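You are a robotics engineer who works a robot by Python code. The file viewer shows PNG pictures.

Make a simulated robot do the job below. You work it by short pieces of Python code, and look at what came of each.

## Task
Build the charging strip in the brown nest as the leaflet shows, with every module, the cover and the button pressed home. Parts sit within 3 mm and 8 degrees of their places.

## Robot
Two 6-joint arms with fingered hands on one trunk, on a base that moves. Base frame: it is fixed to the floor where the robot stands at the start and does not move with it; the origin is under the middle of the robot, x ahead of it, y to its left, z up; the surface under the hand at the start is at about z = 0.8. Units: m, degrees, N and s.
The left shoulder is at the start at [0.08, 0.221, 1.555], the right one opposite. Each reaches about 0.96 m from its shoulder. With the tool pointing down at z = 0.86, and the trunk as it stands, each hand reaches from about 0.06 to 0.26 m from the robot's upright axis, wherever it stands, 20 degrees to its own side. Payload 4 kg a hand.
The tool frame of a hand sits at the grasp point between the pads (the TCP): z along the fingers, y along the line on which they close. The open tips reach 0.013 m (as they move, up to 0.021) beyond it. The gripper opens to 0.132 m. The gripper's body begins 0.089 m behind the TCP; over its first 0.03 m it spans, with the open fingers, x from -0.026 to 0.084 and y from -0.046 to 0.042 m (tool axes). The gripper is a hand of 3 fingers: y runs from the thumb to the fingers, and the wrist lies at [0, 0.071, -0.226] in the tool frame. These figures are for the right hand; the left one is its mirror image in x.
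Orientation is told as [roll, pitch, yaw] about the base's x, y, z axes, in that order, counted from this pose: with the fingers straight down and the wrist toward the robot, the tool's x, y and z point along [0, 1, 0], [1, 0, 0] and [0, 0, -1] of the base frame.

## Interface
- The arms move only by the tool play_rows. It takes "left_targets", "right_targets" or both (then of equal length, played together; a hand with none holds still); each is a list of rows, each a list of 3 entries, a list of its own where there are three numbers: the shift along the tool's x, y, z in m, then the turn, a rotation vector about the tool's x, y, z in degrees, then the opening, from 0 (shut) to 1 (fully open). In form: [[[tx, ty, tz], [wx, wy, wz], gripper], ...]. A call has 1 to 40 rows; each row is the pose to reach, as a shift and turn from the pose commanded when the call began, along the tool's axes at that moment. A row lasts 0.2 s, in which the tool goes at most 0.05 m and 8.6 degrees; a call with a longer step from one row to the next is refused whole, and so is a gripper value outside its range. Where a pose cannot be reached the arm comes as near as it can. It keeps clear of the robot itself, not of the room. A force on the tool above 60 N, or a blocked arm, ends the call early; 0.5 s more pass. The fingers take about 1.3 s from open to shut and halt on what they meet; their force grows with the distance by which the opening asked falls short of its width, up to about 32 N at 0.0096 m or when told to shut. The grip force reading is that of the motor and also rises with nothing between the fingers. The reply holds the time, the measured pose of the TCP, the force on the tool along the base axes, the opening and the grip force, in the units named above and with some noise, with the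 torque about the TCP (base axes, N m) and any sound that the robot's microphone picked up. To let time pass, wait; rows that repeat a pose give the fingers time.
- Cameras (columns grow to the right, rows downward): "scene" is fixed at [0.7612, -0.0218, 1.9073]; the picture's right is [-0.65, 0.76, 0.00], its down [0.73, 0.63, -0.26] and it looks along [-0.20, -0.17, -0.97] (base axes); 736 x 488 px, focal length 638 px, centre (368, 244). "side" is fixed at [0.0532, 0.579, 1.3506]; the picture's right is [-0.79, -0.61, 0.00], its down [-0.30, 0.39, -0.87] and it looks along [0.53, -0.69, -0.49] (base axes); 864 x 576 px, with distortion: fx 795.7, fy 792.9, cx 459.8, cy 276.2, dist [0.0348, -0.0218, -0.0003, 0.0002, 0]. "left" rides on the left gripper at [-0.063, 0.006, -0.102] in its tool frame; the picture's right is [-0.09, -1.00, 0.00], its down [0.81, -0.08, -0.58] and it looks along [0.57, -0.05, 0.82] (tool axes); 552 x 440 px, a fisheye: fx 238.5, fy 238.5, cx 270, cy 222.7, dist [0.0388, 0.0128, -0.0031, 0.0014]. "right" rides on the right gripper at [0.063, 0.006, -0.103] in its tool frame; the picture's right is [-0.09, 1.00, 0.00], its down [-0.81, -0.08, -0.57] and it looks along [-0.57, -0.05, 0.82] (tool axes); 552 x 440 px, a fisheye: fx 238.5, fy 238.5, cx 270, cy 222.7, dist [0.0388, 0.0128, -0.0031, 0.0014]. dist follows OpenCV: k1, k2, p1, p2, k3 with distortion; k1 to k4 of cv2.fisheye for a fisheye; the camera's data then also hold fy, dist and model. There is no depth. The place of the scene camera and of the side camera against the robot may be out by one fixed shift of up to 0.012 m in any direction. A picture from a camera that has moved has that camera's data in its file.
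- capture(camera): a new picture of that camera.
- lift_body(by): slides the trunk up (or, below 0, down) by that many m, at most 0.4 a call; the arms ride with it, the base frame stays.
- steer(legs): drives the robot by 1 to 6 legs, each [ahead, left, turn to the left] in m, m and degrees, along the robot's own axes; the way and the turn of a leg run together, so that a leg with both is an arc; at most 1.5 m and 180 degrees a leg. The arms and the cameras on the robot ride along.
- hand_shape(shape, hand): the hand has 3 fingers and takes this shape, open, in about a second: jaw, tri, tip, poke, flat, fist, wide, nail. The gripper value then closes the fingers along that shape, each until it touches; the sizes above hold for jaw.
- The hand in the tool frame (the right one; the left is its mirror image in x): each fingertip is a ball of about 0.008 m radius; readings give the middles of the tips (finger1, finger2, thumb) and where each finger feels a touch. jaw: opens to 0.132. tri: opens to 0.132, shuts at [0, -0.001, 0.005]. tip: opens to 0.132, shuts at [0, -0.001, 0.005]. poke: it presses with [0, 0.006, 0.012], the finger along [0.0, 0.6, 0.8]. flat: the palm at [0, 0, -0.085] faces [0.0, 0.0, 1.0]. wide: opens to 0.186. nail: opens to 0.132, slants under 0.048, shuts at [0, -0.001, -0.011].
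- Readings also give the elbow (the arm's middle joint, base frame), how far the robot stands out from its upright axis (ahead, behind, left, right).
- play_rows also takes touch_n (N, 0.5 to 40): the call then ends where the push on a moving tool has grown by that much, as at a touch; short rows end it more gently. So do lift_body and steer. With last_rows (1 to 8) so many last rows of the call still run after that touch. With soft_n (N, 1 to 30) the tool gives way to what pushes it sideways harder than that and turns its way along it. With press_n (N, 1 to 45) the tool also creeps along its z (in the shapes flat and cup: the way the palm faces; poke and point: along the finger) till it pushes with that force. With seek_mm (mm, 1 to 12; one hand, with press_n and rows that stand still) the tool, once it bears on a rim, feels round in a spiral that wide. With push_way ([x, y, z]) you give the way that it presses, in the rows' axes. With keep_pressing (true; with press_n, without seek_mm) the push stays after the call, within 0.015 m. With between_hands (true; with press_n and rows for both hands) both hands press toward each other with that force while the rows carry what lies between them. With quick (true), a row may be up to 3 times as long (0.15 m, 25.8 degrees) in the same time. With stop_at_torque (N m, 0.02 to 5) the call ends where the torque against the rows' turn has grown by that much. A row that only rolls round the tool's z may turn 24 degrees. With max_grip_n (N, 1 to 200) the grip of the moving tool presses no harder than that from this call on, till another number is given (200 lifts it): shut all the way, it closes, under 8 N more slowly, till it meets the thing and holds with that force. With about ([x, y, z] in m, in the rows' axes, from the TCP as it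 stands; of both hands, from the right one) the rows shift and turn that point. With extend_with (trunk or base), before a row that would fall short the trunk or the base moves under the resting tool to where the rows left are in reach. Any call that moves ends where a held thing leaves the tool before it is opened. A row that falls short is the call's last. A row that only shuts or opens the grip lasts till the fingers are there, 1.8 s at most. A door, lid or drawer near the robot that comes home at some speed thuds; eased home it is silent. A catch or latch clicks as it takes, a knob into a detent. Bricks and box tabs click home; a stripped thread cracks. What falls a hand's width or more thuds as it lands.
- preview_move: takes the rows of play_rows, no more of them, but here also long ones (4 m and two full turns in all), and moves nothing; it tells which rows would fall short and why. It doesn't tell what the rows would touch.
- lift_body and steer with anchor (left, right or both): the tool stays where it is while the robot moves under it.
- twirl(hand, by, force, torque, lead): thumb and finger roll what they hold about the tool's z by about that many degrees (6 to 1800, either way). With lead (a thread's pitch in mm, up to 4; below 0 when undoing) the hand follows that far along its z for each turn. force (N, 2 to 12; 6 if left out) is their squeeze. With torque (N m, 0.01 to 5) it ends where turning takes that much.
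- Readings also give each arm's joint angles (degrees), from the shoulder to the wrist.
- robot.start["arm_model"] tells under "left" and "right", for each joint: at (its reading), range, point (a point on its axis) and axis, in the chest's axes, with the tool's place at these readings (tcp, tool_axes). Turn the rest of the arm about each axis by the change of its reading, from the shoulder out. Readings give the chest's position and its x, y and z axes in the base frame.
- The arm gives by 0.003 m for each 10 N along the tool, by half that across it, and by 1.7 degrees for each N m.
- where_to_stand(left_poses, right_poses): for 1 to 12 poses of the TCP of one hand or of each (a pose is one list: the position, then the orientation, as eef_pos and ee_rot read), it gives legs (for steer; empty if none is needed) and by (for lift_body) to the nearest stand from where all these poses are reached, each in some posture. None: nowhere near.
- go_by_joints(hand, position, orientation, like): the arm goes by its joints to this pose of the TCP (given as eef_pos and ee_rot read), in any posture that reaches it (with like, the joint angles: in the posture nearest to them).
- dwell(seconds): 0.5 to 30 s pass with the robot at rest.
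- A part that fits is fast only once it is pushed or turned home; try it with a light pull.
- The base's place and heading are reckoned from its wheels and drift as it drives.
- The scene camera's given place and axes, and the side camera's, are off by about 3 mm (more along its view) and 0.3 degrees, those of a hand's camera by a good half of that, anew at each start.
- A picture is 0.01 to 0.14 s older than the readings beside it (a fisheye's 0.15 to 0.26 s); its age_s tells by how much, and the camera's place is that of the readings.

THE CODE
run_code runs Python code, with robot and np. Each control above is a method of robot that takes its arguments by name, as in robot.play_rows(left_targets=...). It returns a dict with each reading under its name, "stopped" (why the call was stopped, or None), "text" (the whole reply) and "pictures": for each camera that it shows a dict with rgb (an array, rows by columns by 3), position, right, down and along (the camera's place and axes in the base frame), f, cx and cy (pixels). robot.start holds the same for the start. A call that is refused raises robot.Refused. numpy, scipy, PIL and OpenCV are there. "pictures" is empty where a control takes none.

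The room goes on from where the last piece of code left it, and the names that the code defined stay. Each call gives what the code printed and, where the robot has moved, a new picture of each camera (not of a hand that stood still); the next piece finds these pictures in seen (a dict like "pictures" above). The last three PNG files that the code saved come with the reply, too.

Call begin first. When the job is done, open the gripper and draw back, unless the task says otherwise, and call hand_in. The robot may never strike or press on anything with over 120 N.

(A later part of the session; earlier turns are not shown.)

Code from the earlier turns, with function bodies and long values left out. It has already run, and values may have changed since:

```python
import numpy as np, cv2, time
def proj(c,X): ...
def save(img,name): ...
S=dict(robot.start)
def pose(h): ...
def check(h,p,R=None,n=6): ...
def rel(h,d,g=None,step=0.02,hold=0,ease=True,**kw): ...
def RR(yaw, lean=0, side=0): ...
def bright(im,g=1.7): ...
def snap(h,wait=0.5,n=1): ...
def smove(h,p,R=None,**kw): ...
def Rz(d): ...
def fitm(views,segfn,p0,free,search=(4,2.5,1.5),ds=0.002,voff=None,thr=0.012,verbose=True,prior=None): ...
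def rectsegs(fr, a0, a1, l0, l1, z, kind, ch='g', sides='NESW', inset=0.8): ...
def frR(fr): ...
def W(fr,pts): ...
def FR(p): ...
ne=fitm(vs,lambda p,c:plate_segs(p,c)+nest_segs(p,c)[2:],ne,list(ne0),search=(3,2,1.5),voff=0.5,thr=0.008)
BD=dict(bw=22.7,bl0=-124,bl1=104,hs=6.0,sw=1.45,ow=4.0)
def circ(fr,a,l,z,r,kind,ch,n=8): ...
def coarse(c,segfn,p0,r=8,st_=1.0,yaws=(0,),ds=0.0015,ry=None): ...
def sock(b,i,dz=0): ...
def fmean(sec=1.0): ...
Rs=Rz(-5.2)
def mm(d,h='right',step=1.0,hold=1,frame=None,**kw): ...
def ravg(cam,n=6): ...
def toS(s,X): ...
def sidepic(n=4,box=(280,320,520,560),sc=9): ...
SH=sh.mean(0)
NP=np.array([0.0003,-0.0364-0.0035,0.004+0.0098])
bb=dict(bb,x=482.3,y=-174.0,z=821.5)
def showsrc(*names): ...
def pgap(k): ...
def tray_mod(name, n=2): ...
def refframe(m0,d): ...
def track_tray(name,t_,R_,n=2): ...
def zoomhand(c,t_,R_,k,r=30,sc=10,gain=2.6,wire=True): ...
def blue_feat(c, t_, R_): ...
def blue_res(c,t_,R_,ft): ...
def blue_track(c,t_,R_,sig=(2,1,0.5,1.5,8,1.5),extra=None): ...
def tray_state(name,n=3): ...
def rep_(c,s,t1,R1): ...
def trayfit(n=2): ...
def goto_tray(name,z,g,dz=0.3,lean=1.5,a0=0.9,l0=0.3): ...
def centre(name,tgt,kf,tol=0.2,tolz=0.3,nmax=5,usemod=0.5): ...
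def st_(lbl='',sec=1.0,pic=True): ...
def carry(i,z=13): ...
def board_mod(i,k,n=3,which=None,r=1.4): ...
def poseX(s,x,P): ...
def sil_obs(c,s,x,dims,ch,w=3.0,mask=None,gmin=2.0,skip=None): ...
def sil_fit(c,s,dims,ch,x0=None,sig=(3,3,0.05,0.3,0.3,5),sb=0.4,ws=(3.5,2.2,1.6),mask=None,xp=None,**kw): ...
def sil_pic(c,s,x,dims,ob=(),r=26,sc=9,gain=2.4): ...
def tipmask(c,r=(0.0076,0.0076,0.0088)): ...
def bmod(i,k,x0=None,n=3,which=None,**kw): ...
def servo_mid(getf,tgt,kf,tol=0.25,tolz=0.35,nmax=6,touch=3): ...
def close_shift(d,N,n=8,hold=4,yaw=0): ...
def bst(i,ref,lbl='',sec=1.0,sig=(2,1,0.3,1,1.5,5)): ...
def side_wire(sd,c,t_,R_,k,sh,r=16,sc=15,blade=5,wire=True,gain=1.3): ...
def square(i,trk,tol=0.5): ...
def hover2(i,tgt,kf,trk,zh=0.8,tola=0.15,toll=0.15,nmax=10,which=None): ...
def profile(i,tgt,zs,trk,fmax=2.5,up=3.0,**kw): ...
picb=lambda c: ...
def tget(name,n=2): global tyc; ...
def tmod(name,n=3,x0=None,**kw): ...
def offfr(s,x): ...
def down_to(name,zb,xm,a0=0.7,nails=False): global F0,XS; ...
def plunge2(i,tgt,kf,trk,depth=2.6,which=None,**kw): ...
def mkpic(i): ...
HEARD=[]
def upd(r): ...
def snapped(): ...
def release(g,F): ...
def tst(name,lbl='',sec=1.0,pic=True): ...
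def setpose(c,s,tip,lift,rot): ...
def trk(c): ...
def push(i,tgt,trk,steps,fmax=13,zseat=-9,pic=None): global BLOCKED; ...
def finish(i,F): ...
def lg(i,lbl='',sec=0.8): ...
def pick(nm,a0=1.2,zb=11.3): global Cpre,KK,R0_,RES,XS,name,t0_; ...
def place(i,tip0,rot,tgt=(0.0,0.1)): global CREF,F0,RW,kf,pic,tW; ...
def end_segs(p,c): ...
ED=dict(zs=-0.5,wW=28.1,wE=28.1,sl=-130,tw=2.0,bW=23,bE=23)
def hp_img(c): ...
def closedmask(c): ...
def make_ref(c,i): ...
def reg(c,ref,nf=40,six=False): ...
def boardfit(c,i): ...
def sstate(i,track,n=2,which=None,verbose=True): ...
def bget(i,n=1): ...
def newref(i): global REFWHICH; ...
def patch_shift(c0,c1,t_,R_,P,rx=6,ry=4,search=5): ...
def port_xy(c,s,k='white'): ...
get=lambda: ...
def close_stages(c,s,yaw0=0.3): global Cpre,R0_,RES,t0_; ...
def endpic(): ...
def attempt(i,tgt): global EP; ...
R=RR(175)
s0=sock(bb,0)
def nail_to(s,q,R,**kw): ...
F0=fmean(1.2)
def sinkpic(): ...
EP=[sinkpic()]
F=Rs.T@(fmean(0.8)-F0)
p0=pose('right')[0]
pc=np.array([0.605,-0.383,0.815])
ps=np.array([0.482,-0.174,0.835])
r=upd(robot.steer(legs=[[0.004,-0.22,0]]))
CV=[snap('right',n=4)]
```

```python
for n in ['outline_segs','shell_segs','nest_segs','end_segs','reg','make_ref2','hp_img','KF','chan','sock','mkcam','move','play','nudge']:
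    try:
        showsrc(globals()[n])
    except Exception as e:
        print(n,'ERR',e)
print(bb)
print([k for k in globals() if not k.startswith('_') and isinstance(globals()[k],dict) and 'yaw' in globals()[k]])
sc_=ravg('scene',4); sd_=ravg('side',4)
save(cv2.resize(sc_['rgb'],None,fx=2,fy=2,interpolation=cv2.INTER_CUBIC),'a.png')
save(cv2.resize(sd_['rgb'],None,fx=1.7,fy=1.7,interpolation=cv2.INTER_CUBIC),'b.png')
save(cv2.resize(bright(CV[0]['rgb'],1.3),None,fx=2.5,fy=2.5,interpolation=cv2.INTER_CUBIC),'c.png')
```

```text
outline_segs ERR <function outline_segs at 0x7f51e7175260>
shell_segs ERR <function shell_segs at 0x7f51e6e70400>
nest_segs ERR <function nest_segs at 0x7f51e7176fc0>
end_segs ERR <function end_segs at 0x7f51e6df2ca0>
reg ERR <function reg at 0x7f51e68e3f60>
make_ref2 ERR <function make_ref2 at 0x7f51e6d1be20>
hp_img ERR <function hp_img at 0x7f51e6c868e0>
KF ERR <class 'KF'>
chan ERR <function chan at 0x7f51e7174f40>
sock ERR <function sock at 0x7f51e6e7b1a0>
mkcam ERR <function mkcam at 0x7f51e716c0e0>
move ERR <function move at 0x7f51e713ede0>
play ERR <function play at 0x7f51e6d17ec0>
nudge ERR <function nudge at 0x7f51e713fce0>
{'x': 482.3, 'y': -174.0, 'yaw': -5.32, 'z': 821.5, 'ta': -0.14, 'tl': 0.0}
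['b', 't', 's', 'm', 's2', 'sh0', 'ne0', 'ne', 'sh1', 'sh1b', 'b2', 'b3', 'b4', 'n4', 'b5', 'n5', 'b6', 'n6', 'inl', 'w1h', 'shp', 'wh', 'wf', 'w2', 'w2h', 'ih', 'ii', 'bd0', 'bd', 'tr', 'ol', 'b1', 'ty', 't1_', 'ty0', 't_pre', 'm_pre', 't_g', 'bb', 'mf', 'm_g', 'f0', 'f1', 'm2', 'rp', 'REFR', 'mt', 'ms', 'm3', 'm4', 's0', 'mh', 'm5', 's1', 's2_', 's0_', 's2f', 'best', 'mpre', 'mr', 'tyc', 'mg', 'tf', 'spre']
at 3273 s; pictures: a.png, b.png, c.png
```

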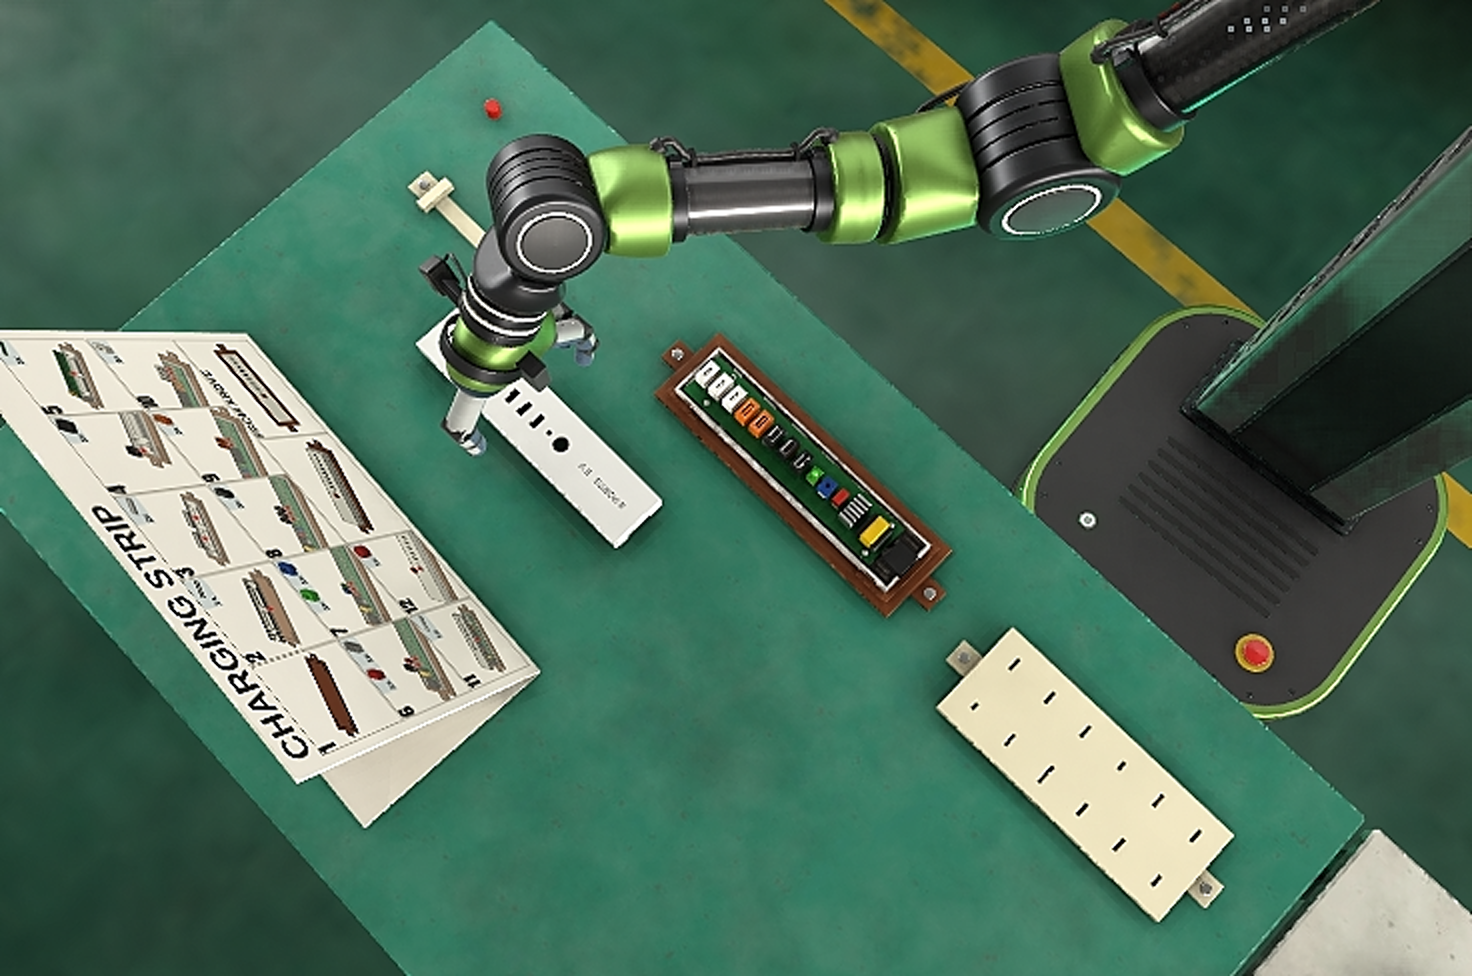

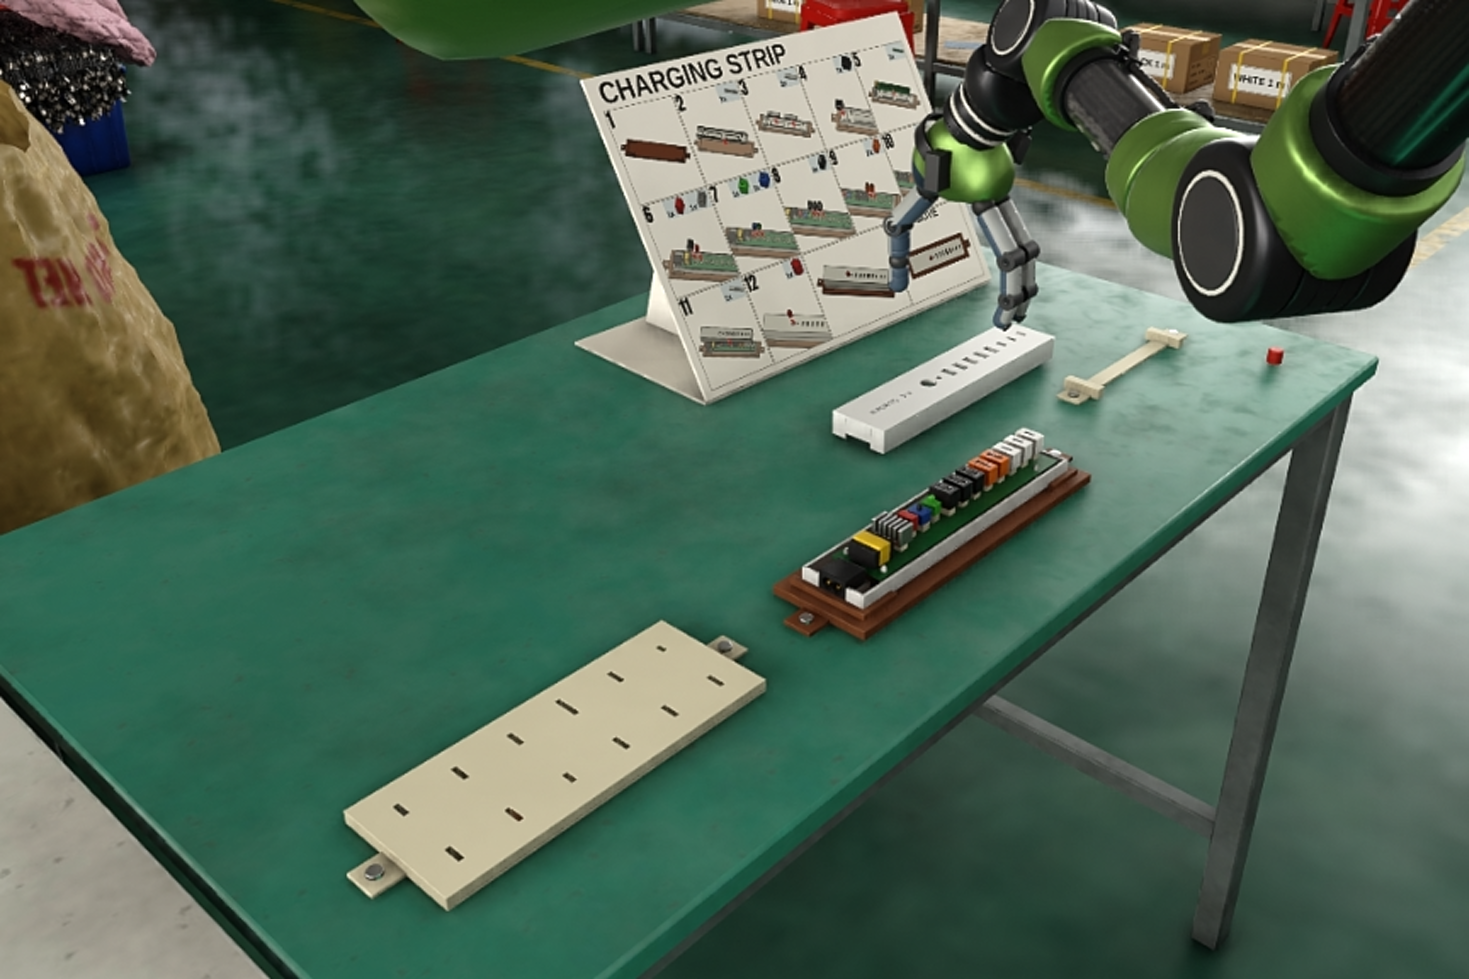

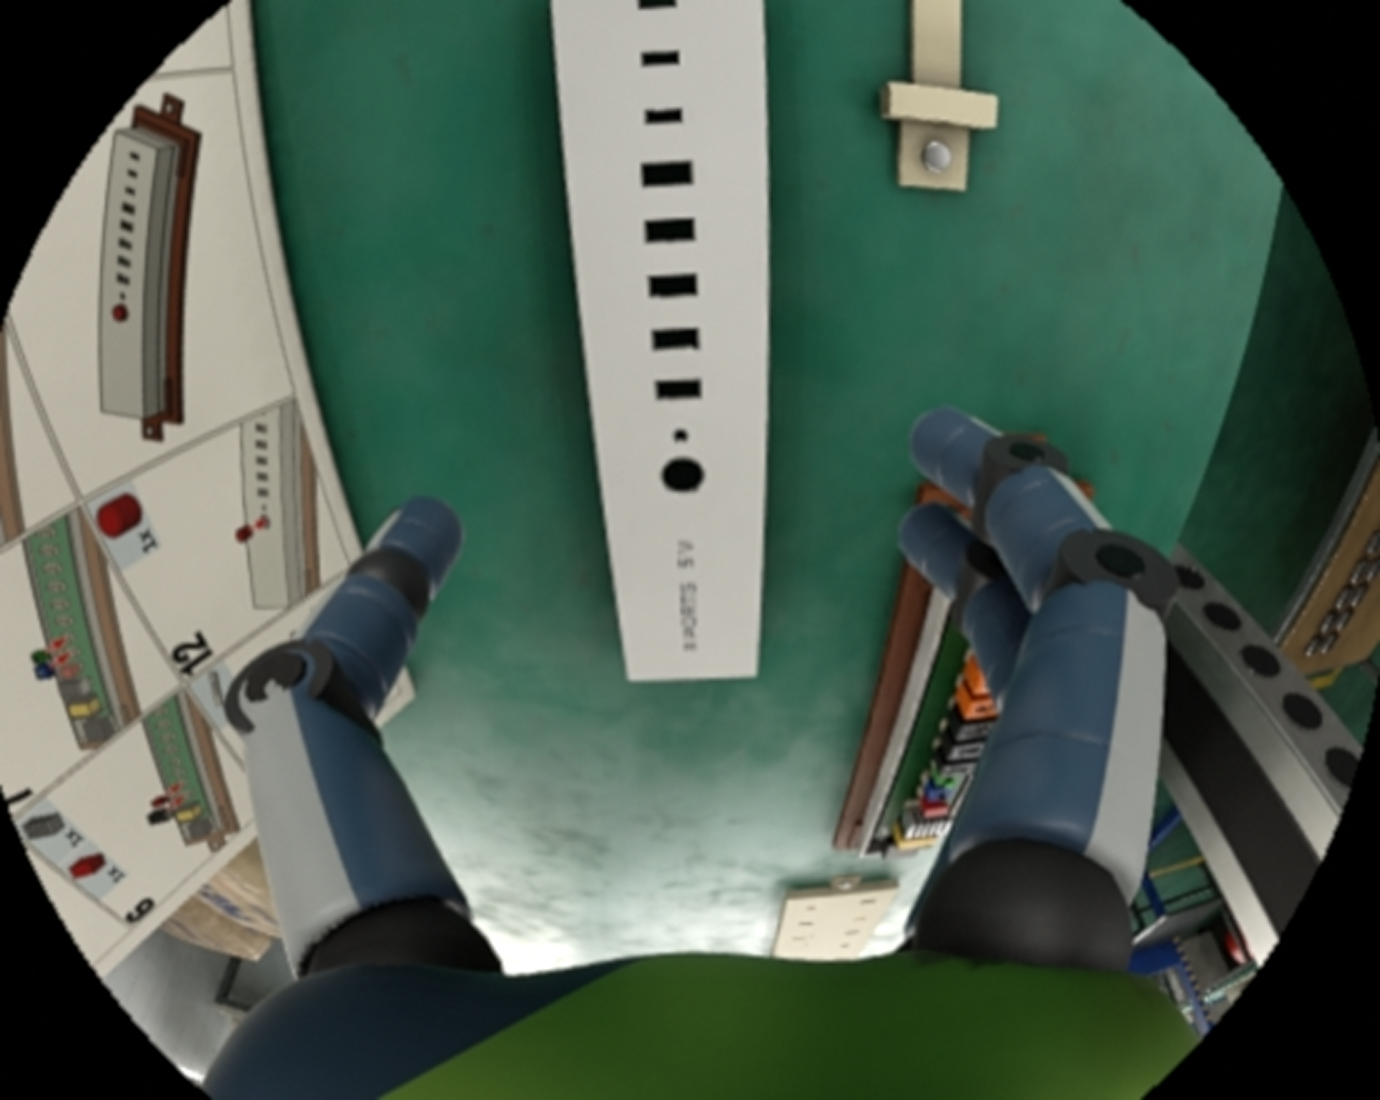

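```python
def ortho(c,fr,a0,a1,l0,l1,z=0,res=5,gain=1.2):
    A,L=np.meshgrid(np.arange(a0,a1,1/res),np.arange(l1,l0,-1/res)); X=W(fr,np.c_[A.ravel(),L.ravel(),np.full(A.size,z)])
    uv=proj(c,X).reshape(A.shape+(2,)).astype(np.float32)
    return bright(cv2.remap(c['rgb'],uv[...,0],uv[...,1],cv2.INTER_CUBIC),gain)
cv0=dict(x=605,y=-383,yaw=-2.7,z=826,ta=0,tl=0)
Rc=RR(177.3)
for p in [(0.598,-0.44,0.90),(0.606,-0.30,0.90),(0.606,-0.25,0.875)]:
    smove('right',np.array(p),Rc); CV.append(snap('right',0.6,2)); print(np.round(pose('right')[0],4),np.round(S['right_joint angles']))
ims=[ortho(c,FR(cv0),-40,40,-145,145,res=4) for c in CV+[sc_]]
save(np.hstack(ims),'a.png')
```

```text
[ 0.5982 -0.4398  0.9   ] [ 43.  40.   0.  55.  28. -67. 134.]
[ 0.605  -0.3004  0.8995] [ 32.  25.   0.  81.  20. -71. 149.]
[ 0.6066 -0.2506  0.8762] [ 27.  21.   0.  84.  17. -68. 153.]
at 3279 s; pictures: scene, right, side, a.png
```

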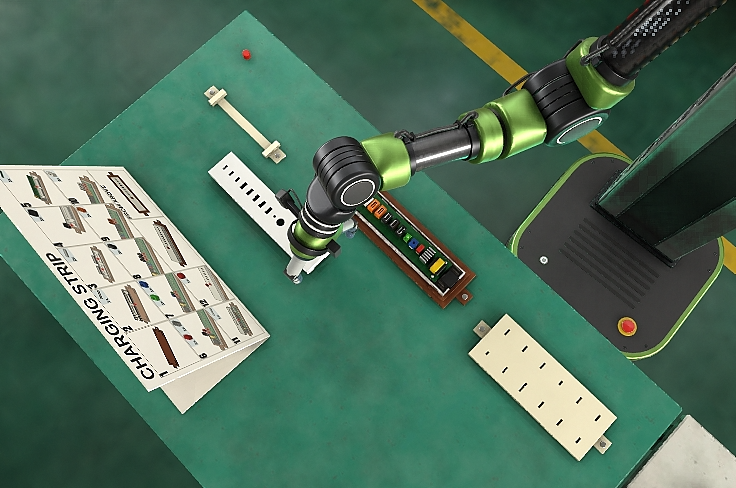

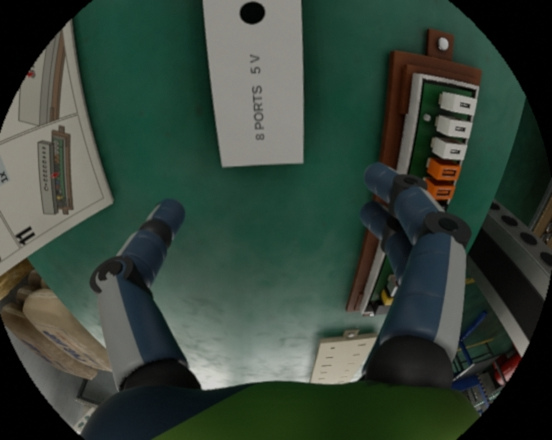

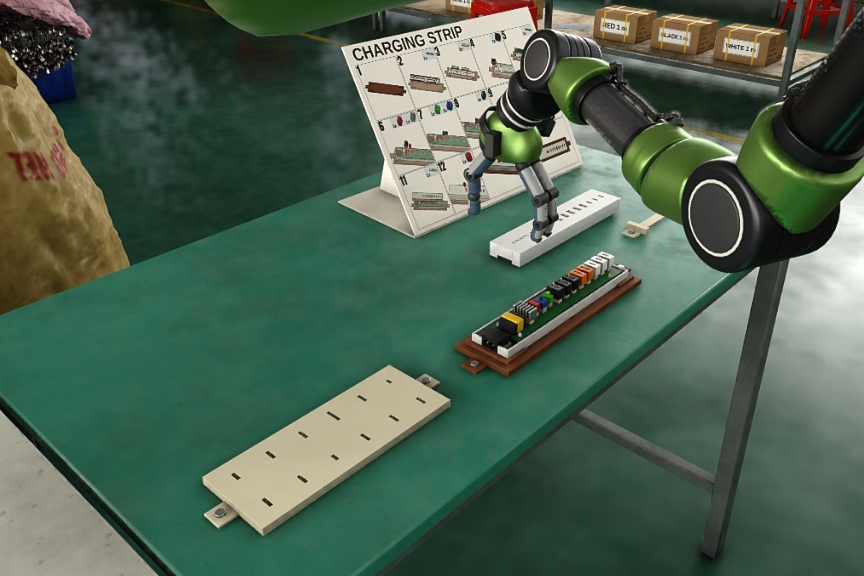

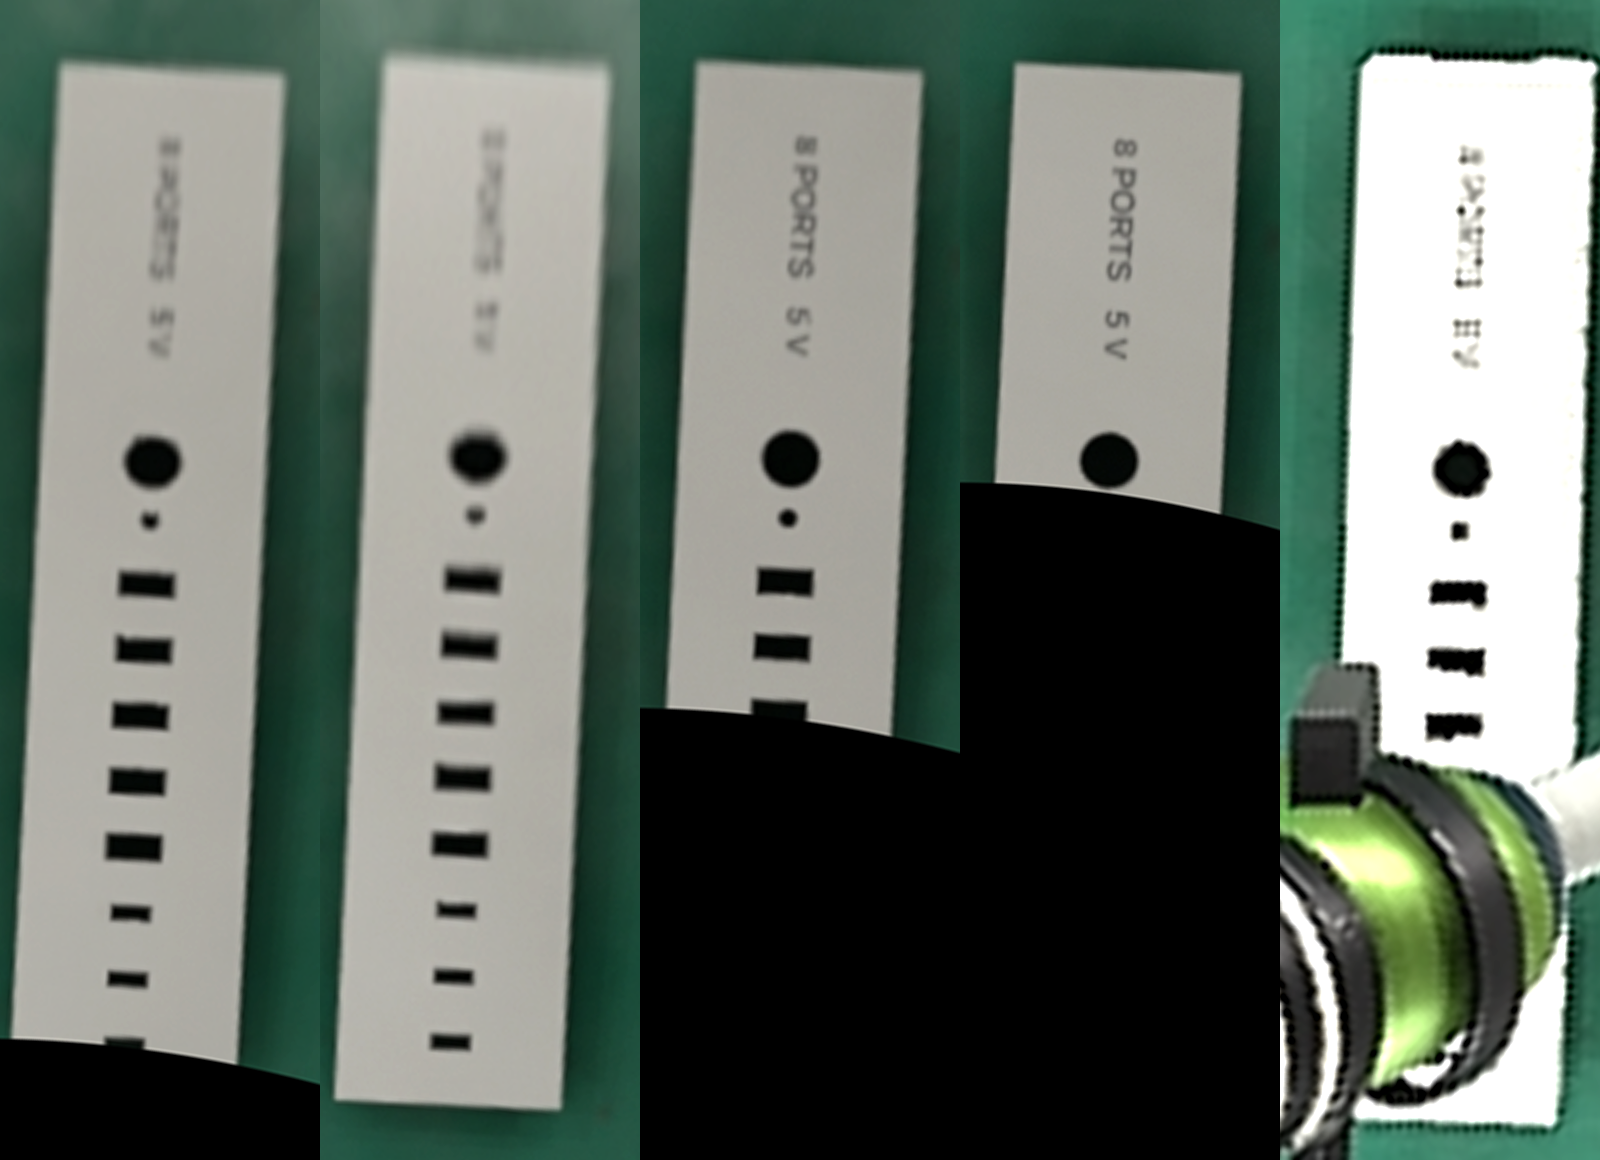

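```python
CD=dict(cw=28,cl=130,lh=32,rh=7,l0=1.0,pitch=16.53,sw=7,sl=3.2,sw2=5,sl2=1.8)
def cover_segs(p,c):
    fr=FR(p); p={**CD,**p}; ch=(1.0,0,0)
    s=rectsegs(fr,-p['cw'],p['cw'],-p['cl'],p['cl'],0,1,ch,inset=2)
    s+=circ(fr,0,p['lh'],0,p['rh'],-1,ch,n=16)
    for k in range(8):
        l=p['l0']-k*p['pitch']; w,h_=(p['sw'],p['sl']) if k<5 else (p['sw2'],p['sl2'])
        s+=rectsegs(fr,-w,w,l-h_,l+h_,0,-1,ch,inset=0.7)
    return s
cv1=dict(cv0,x=603.3,y=-384.5,yaw=-5.5)
for c in CV:
    p=coarse(c,cover_segs,cv1,r=3,st_=1.0)
    r=fitm([c],cover_segs,p,['x','y','z','yaw']); 
print(type(r)); print(r if isinstance(r,dict) else r[0])
```

```text
[  1.    ,   0.668 , 205.1241,  34.9594,   0.9954,  -0.0956],
       [  1.    ,   0.6758, 205.4262,  38.1726,   0.9953,  -0.0969],
       [  1.    ,   0.6836, 205.7941,  41.3821,   0.9952,  -0.0982],
       [  1.    ,   0.6914, 206.1596,  44.5936,   0.995 ,  -0.0995],
       [  1.    ,   0.6992, 206.3977,  47.8191,   0.9949,  -0.1008],
       [  1.    ,   0.707 , 206.7987,  51.0285,   0.9948,  -0.1021],
       [  1.    ,   0.7148, 207.1355,  54.244 ,   0.9946,  -0.1034],
       [  1.    ,   0.7227, 207.3128,  57.4751,   0.9945,  -0.1047],
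       [  1.    ,   0.7305, 207.8578,  60.6654,   0.9944,  -0.106 ],
       [  1.    ,   0.7383, 208.1313,  63.8817,   0.9942,  -0.1073],
       [  1.    ,   0.7461, 208.3425,  67.1014,   0.9941,  -0.1086],
       [  1.    ,   0.7539, 208.9408,  70.2742,   0.9939,  -0.1099],
       [  1.    ,   0.7617, 209.1702,  73.4825,   0.9938,  -0.1112],
       [  1.    ,   0.7695, 209.389 ,  76.6862,   0.9937,  -0.1125],
       [  1.    ,   0.7773, 209.9102,  79.8489,   0.9935,  -0.1137],
       [  1.    ,   0.7852, 210.2431,  83.0253,   0.9934,  -0.115 ],
       [  1.    ,   0.793 , 210.6502,  86.1847,   0.9932,  -0.1163],
       [  1.    ,   0.8008, 211.0215,  89.3389,   0.9931,  -0.1176],
       [  1.    ,   0.8086, 211.2792,  92.4968,   0.9929,  -0.1188],
       [  1.    ,   0.8164, 211.8235,  95.6095,   0.9928,  -0.1201],
       [  1.    ,   0.8242, 212.1735,  98.7339,   0.9926,  -0.1213],
       [  1.    ,   0.832 , 212.4404, 101.8563,   0.9925,  -0.1226],
       [  1.    ,   0.8398, 212.9167, 104.9399,   0.9923,  -0.1238],
       [  1.    ,   0.8477, 213.2025, 108.0335,   0.9921,  -0.1251],
       [  1.    ,   0.8555, 213.8149, 111.0712,   0.992 ,  -0.1263],
       [  1.    ,   0.8633, 214.088 , 114.1369,   0.9918,  -0.1275],
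       [  1.    ,   0.8711, 214.4181, 117.1795,   0.9917,  -0.1287],
       [  1.    ,   0.8789, 214.8153, 120.197 ,   0.9915,  -0.1299],
       [  1.    ,   0.8867, 215.183 , 123.2012,   0.9914,  -0.1311],
       [  1.    ,   0.8945, 215.6788, 126.1706,   0.9912,  -0.1323],
       [  1.    ,   0.9023, 216.1096, 129.1301,   0.991 ,  -0.1335],
       [  1.    ,   0.9102, 216.5277, 132.0722,   0.9909,  -0.1347],
       [  1.    ,   0.918 , 216.9652, 134.9922,   0.9907,  -0.1359],
       [  1.    ,   0.9258, 217.264 , 137.9112,   0.9906,  -0.137 ],
       [  1.    ,   0.9336, 217.782 , 140.7792,   0.9904,  -0.1382],
       [  1.    ,   0.9414, 218.026 , 143.6645,   0.9902,  -0.1393],
       [  1.    ,   0.9492, 218.5374, 146.4907,   0.9901,  -0.1404],
       [  1.    ,   0.957 , 218.7989, 149.3304,   0.9899,  -0.1416],
       [  1.    ,   0.9648, 219.2723, 152.1175,   0.9898,  -0.1427],
       [  1.    ,   0.9727, 219.6864, 154.8902,   0.9896,  -0.1438],
       [  1.    ,   0.9805, 220.1006, 157.6398,   0.9894,  -0.1449],
       [  1.    ,   0.9883, 220.443 , 160.3765,   0.9893,  -0.146 ],
       [  1.    ,   0.9961, 220.8368, 163.0818,   0.9891,  -0.1471],
       [  3.    ,   0.0039, 302.9092, 159.1239,  -0.9999,  -0.0124],
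       [  3.    ,   0.0117, 302.9355, 156.3505,  -0.9999,  -0.0115],
       [  3.    ,   0.0195, 302.931 , 153.552 ,  -0.9999,  -0.0106],
       [  3.    ,   0.0273, 302.9368, 150.7294,  -1.    ,  -0.0097],
       [  3.    ,   0.0352, 302.9472, 147.8827,  -1.    ,  -0.0088],
       [  3.    ,   0.043 , 302.9226, 145.0122,  -1.    ,  -0.0079],
       [  3.    ,   0.0508, 303.0566, 142.1195,  -1.    ,  -0.0069],
       [  3.    ,   0.0586, 303.1582, 139.2037,  -1.    ,  -0.006 ],
       [  3.    ,   0.0664, 303.1581, 136.2647,  -1.    ,  -0.005 ],
       [  3.    ,   0.0742, 303.2587, 133.3043,  -1.    ,  -0.0041],
       [  3.    ,   0.082 , 303.2754, 130.3221,  -1.    ,  -0.0031],
       [  3.    ,   0.0898, 303.2517, 127.3188,  -1.    ,  -0.0021],
       [  3.    ,   0.0977, 303.2076, 124.2953,  -1.    ,  -0.0012],
       [  3.    ,   0.1055, 303.1688, 121.2521,  -1.    ,  -0.0002],
       [  3.    ,   0.1133, 302.942 , 118.1899,  -1.    ,   0.0008],
       [  3.    ,   0.1211, 302.9975, 115.1092,  -1.    ,   0.0018],
       [  3.    ,   0.1289, 302.9276, 112.0109,  -1.    ,   0.0028],
       [  3.    ,   0.1367, 303.148 , 108.8944,  -1.    ,   0.0038],
       [  3.    ,   0.1445, 303.181 , 105.7617,  -1.    ,   0.0048],
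       [  3.    ,   0.1523, 303.2239, 102.6131,  -1.    ,   0.0059],
       [  3.    ,   0.1602, 303.2116,  99.4497,  -1.    ,   0.0069],
       [  3.    ,   0.168 , 303.1383,  96.2725,  -1.    ,   0.0079],
       [  3.    ,   0.1758, 303.0556,  93.0818,  -1.    ,   0.0089],
       [  3.    ,   0.1836, 302.9653,  89.8786,  -1.    ,   0.01  ],
       [  3.    ,   0.1914, 302.9259,  86.6629,  -0.9999,   0.011 ],
       [  3.    ,   0.1992, 302.8886,  83.436 ,  -0.9999,   0.0121],
       [  3.    ,   0.207 , 302.8941,  80.1982,  -0.9999,   0.0131],
       [  3.    ,   0.2148, 302.8439,  76.9515,  -0.9999,   0.0142],
       [  3.    ,   0.2227, 302.9536,  73.6937,  -0.9999,   0.0153],
       [  3.    ,   0.2305, 302.8636,  70.431 ,  -0.9999,   0.0163],
       [  3.    ,   0.2383, 302.8282,  67.1604,  -0.9998,   0.0174],
       [  3.    ,   0.2461, 302.76  ,  63.8842,  -0.9998,   0.0185],
       [  3.    ,   0.2539, 302.6088,  60.6044,  -0.9998,   0.0195],
       [  3.    ,   0.2617, 302.3444,  57.3227,  -0.9998,   0.0206],
       [  3.    ,   0.2695, 302.3322,  54.0323,  -0.9998,   0.0217],
       [  3.    ,   0.2773, 302.2848,  50.7399,  -0.9997,   0.0228],
       [  3.    ,   0.2852, 302.406 ,  47.4415,  -0.9997,   0.0238],
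       [  3.    ,   0.293 , 302.2418,  44.1489,  -0.9997,   0.0249],
       [  3.    ,   0.3008, 301.8828,  40.8613,  -0.9997,   0.026 ],
       [  3.    ,   0.3086, 301.9277,  37.564 ,  -0.9996,   0.0271],
       [  3.    ,   0.3164, 301.8872,  34.2703,  -0.9996,   0.0282],
       [  3.    ,   0.3242, 301.8122,  30.9798,  -0.9996,   0.0293],
       [  3.    ,   0.332 , 301.8192,  27.6898,  -0.9995,   0.0303],
       [  3.    ,   0.3398, 301.7668,  24.4054,  -0.9995,   0.0314],
       [  3.    ,   0.3477, 301.6678,  21.1271,  -0.9995,   0.0325],
       [  3.    ,   0.3555, 301.31  ,  17.8628,  -0.9994,   0.0336],
       [  3.    ,   0.3633, 301.166 ,  14.5978,  -0.9994,   0.0347],
       [  3.    ,   0.3711, 301.1303,  11.3359,  -0.9994,   0.0357],
       [  3.    ,   0.3789, 301.1761,   8.0785,  -0.9993,   0.0368],
       [  3.    ,   0.3867, 300.9255,   4.8401,  -0.9993,   0.0379],
       [  4.    ,   0.25  , 239.4977,  13.6824,   0.9607,  -0.2775],
       [  4.    ,   0.75  , 239.9025,  15.8659,   0.9609,  -0.277 ],
       [  5.    ,   0.25  , 240.9185,  18.0602,   0.7649,  -0.6441],
       [  5.    ,   0.75  , 242.1944,  19.9192,   0.7663,  -0.6425],
       [  6.    ,   0.25  , 244.214 ,  21.5126,   0.4567,  -0.8896],
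       [  6.    ,   0.75  , 246.2537,  22.6008,   0.4596,  -0.8881],
       [  7.    ,   0.25  , 248.7891,  23.2441,   0.1013,  -0.9949],
       [  7.    ,   0.75  , 251.1153,  23.7982,   0.1053,  -0.9944],
       [  8.    ,   0.25  , 253.8065,  23.4398,  -0.2557,  -0.9668],
       [  8.    ,   0.75  , 256.1034,  22.7837,  -0.2517,  -0.9678],
       [  9.    ,   0.25  , 258.4909,  21.6285,  -0.5832,  -0.8123],
       [  9.    ,   0.75  , 260.4159,  20.273 ,  -0.5804,  -0.8143],
       [ 10.    ,   0.25  , 262.1414,  18.33  ,  -0.8448,  -0.535 ],
       [ 10.    ,   0.75  , 263.3098,  16.3594,  -0.8436,  -0.537 ],
       [ 11.    ,   0.25  , 264.1622,  14.0123,  -0.9879,  -0.155 ],
       [ 11.    ,   0.75  , 264.329 ,  11.7758,  -0.9878,  -0.1558],
       [ 12.    ,   0.25  , 264.0881,   9.423 ,  -0.964 ,   0.2658],
       [ 12.    ,   0.75  , 263.3176,   7.3251,  -0.9638,   0.2667],
       [ 13.    ,   0.25  , 262.0393,   5.4873,  -0.7719,   0.6357],
       [ 18.    ,   0.25  , 242.4157,   5.5046,   0.8513,   0.5247],
       [ 18.    ,   0.75  , 240.9097,   7.2776,   0.8527,   0.5224],
       [ 19.    ,   0.25  , 240.0349,   9.2439,   0.9898,   0.1423],
       [ 19.    ,   0.75  , 239.5364,  11.4278,   0.99  ,   0.1412]])]}
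at 3279 s; pictures: none, as the robot has not moved
```

```python
def ps(p,keys=('x','y','z','yaw','ta','tl')): return ' '.join('%s=%.2f'%(k,p[k]) for k in keys if k in p)
def clean(p): return {k:v for k,v in p.items() if not k.startswith('_')}
print(type(r),list(r.keys()) if isinstance(r,dict) else len(r))
for c in CV:
    p=coarse(c,cover_segs,cv1,r=3,st_=1.0)
    r=fitm([c],cover_segs,p,['x','y','z','yaw'],verbose=False); print(ps(r),{k:np.round(v,2) for k,v in r.items() if k.startswith('_') and np.ndim(v)==0 and not isinstance(v,(list,dict))})
r=fitm(CV,cover_segs,{**CD,**cv1},['x','y','z','yaw','cw','cl','lh','rh','l0','pitch','sw','sl','sw2','sl2'],verbose=True)
```

```text
<class 'dict'> ['x', 'y', 'yaw', 'z', 'ta', 'tl', '_n', '_e', '_off', '_M']
x=601.49 y=-384.83 z=826.72 yaw=-5.49 ta=0.00 tl=0.00 {'_n': np.int64(399), '_e': np.float64(0.28)}
x=602.85 y=-384.25 z=827.25 yaw=-5.39 ta=0.00 tl=0.00 {'_n': np.int64(446), '_e': np.float64(0.24)}
x=601.07 y=-384.28 z=826.79 yaw=-5.40 ta=0.00 tl=0.00 {'_n': np.int64(254), '_e': np.float64(0.23)}
x=600.49 y=-385.06 z=827.57 yaw=-5.47 ta=0.00 tl=0.00 {'_n': np.int64(150), '_e': np.float64(0.15)}
{'x': 601.39, 'y': -384.31, 'z': 826.1, 'yaw': -5.16, 'cw': 28.24, 'cl': 129.78, 'lh': 31.55, 'rh': 6.94, 'l0': 0.91, 'pitch': 16.46, 'sw': 6.9, 'sl': 2.98, 'sw2': 4.91, 'sl2': 1.72} n [402, 296, 254, 148] med 0.45
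at 3279 s; pictures: none, as the robot has not moved
```

```python
CD.update(cw=28.1,cl=130,lh=31.8,rh=6.95,l0=1.0,pitch=16.5,sw=6.9,sl=3.0,sw2=4.9,sl2=1.72)
print(clean(ne)); print(SH); print({k:np.round(v,2) for k,v in BD.items()}, ED)
rel('right',[0,0,0.03])
smove('right',np.array([0.482,-0.174,0.905]),RR(174.7)); SV=[snap('right',0.6,2)]
print(np.round(pose('right')[0],4),np.round(S['right_joint angles']))
sh=dict(x=482.3,y=-174,yaw=-5.3,z=821,ta=0,tl=0)
save(np.hstack([ortho(SV[0],FR(sh),-55,55,-150,150,z=z,res=4,gain=1.5) for z in (0,-12,20)]),'a.png')
```

```text
{'x': 490.9422286581848, 'y': -179.22649591963878, 'yaw': -4.4093637256860845, 'W': 42.40741162608252, 'Lp': 145.9374206384977, 'z0': 807.5250110623753, 'wi': 28.292202022318527, 'Li': 130.65158086375692, 't': 6.032415979951372, 'z1': 813.3883639788228}
[-0.9532 -9.366 ]
{'bw': np.int64(23), 'bl0': np.int64(-124), 'bl1': np.int64(104), 'hs': np.float64(5.65), 'sw': np.float64(1.44), 'ow': np.float64(4.05), 'l0': np.float64(64.02), 'a0': np.float64(8.95), 'l1': np.float64(47.05), 'a1': np.float64(3.91), 'l2': np.float64(32.02), 'a2': np.float64(4.96), 'l3': np.float64(16.99), 'a3': np.float64(2.98), 'l4': np.float64(0.95), 'a4': np.float64(5.94), 'l5': np.float64(-15.57), 'l6': np.float64(-32.11), 'l7': np.float64(-48.63), 'l8': np.float64(-65.2), 'l9': np.float64(-81.66), 'l10': np.float64(-98.19), 'l11': np.float64(-114.66), 'lh': np.float64(-100.18)} {'zs': -0.5, 'wW': 28.1, 'wE': 28.1, 'sl': -130, 'tw': 2.0, 'bW': 23, 'bE': 23}
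[ 0.4817 -0.1746  0.9067] [ 26.   0.   0. 116.  14. -79. 161.]
at 3284 s; pictures: scene, right, side, a.png
```

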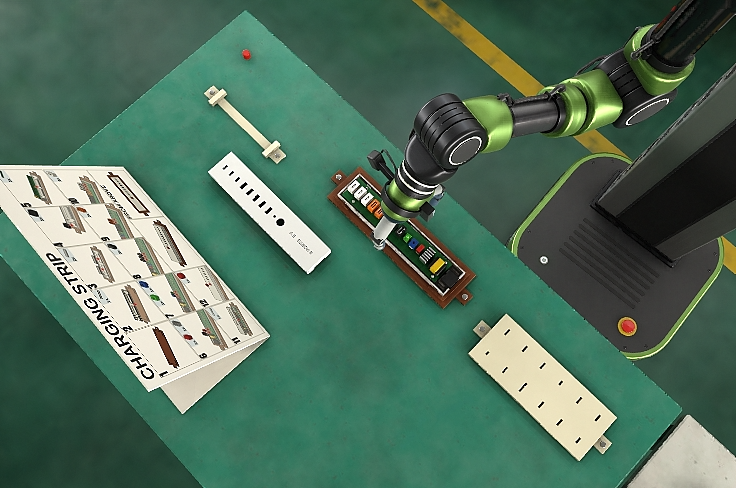

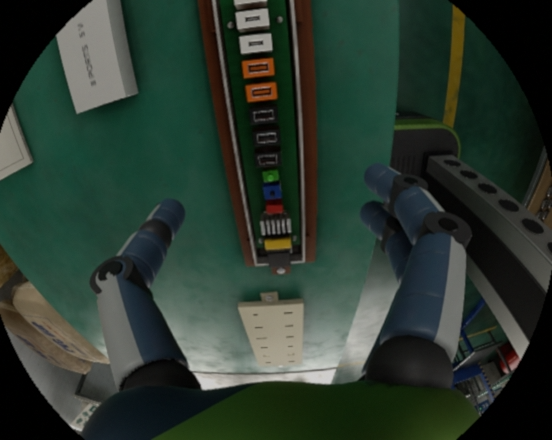

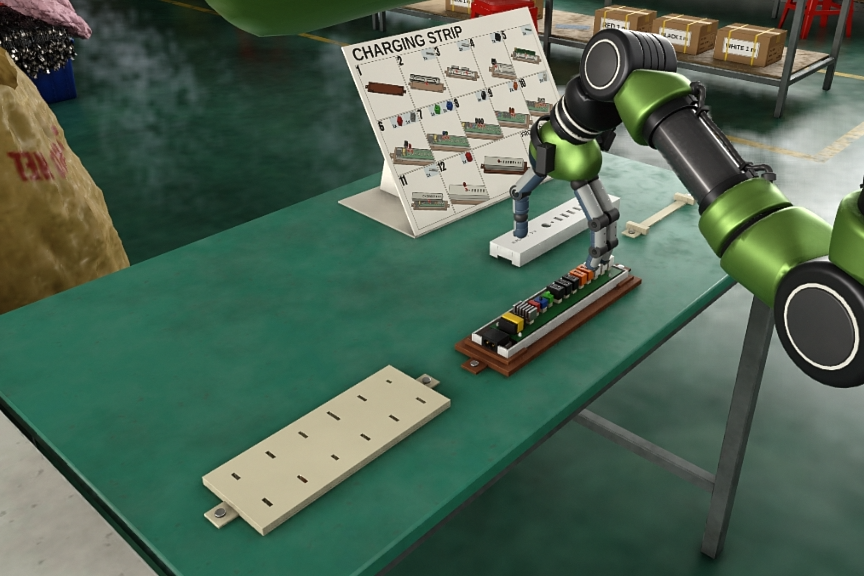

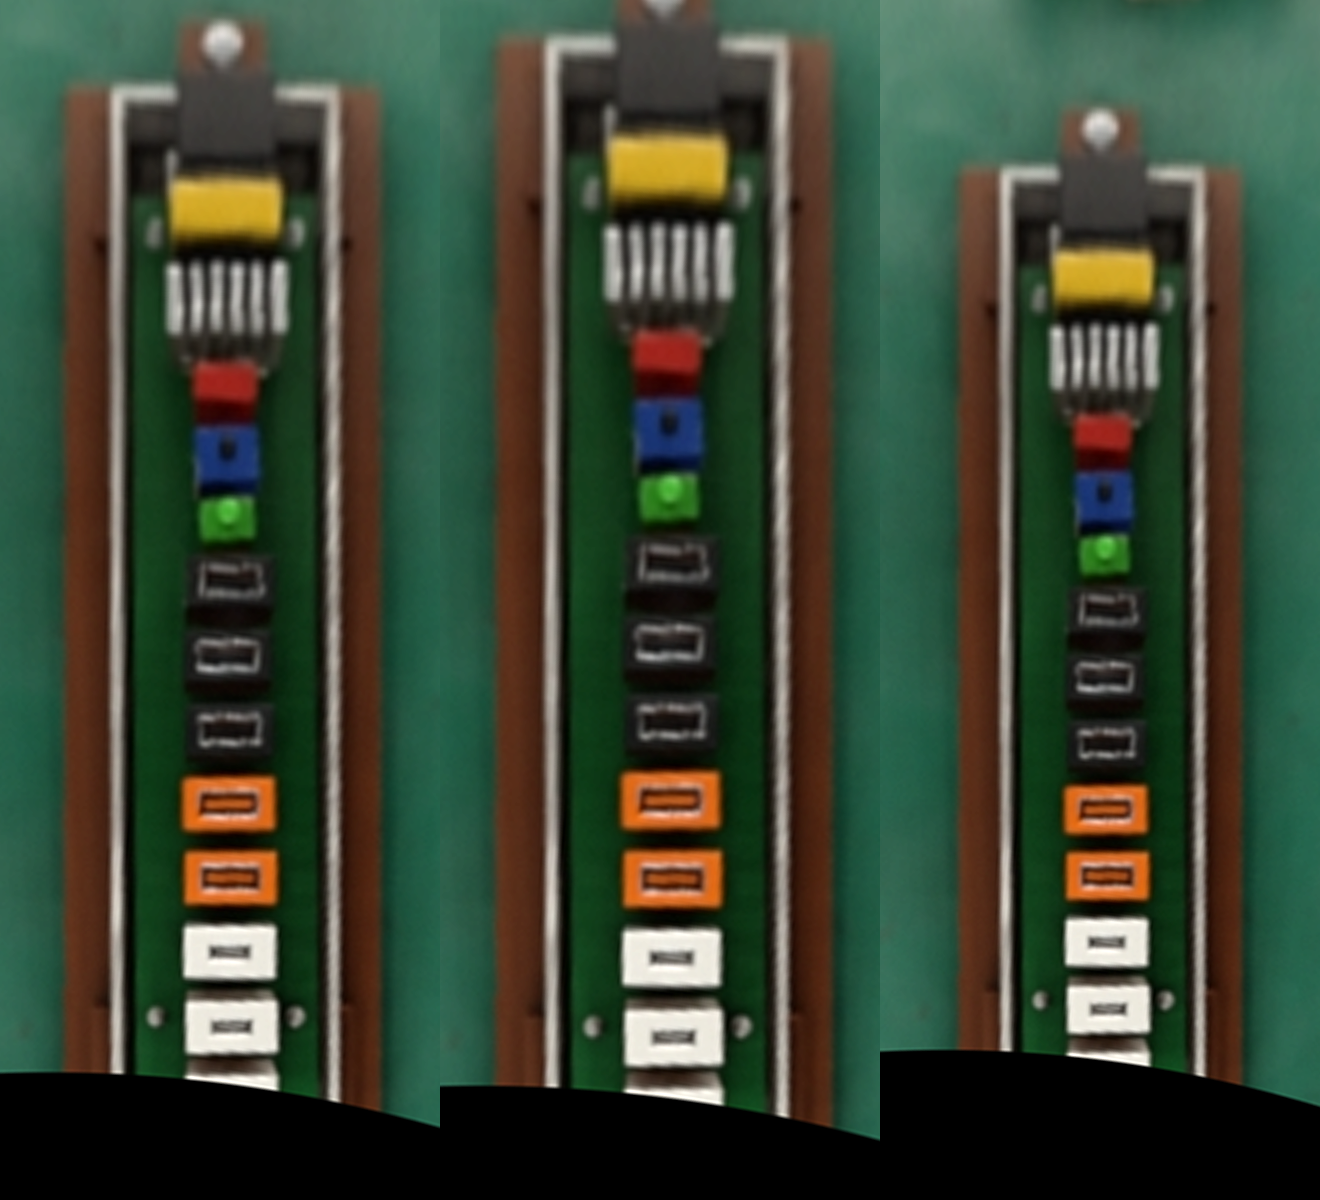

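```python
def rim_segs(p,c):
    fr=FR(p); p={**dict(sw_=28.1,sL=130),**p}; w,L=p['sw_'],p['sL']; ch=(0,0,1.0); cp=frR(fr).T@(c['position']-W(fr,[0,0,0]))*1000
    s=rectsegs(fr,-w,w,-L,L,0,1,ch,sides='EW',inset=3)
    if cp[1]>-L: s+=rectsegs(fr,-w,w,-L,L,0,1,ch,sides='S',inset=3)
    for sg in(1,-1): s+=rectsegs(fr,*sorted((sg*13,sg*w)),-L,L,0,1,ch,sides='N',inset=1.5)
    return s
p=coarse(SV[0],rim_segs,sh,r=4,st_=0.5,yaws=(-0.5,0,0.5)); r=fitm([SV[0]],rim_segs,p,['x','y','z','yaw'],verbose=False); print(ps(r),r['_n'],r['_e']); sh1=clean(r)
Rs=Rz(sh1['yaw']); Rp=RR(180+sh1['yaw'])
for l,z in [(-60,0.88),(0,0.87),(0,0.85),(0,0.84)]:
    X=W(FR(sh1),[0,l,0]); X[2]=z
    smove('right',X,Rp); c=snap('right',0.6,3); SV.append(c)
    r=fitm([c],rim_segs,sh1,['x','y','z','yaw'],verbose=False); print(np.round(c['tp']*1000,1),ps(r),r['_n'],round(r['_e'],2),np.round(S['right_joint angles']))
```

```text
x=482.98 y=-178.45 z=824.16 yaw=-5.27 ta=0.00 tl=0.00 252 0.08406534087275493
[ 476.8 -240.   879.9] x=483.02 y=-179.03 z=823.91 yaw=-5.15 ta=0.00 tl=0.00 291 0.12 [ 34.   3.   0. 108.  20. -76. 151.]
[ 484.8 -177.9  869.6] x=483.79 y=-178.57 z=824.08 yaw=-5.26 ta=0.00 tl=0.00 246 0.07 [ 25.  -1.   0. 111.  14. -72. 159.]
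[ 482.3 -178.4  850.7] x=483.14 y=-177.69 z=823.66 yaw=-5.31 ta=0.00 tl=0.00 242 0.07 [ 26.  -2.   0. 108.  15. -69. 158.]
Traceback (most recent call last):
  File "code311", line 12, in <module>
    r=fitm([c],rim_segs,sh1,['x','y','z','yaw'],verbose=False); print(np.round(c['tp']*1000,1),ps(r),r['_n'],round(r['_e'],2),np.round(S['right_joint angles']))
IndexError: index 4 is out of bounds for axis 0 with size 4
at 3291 s; pictures: scene, right, side
```

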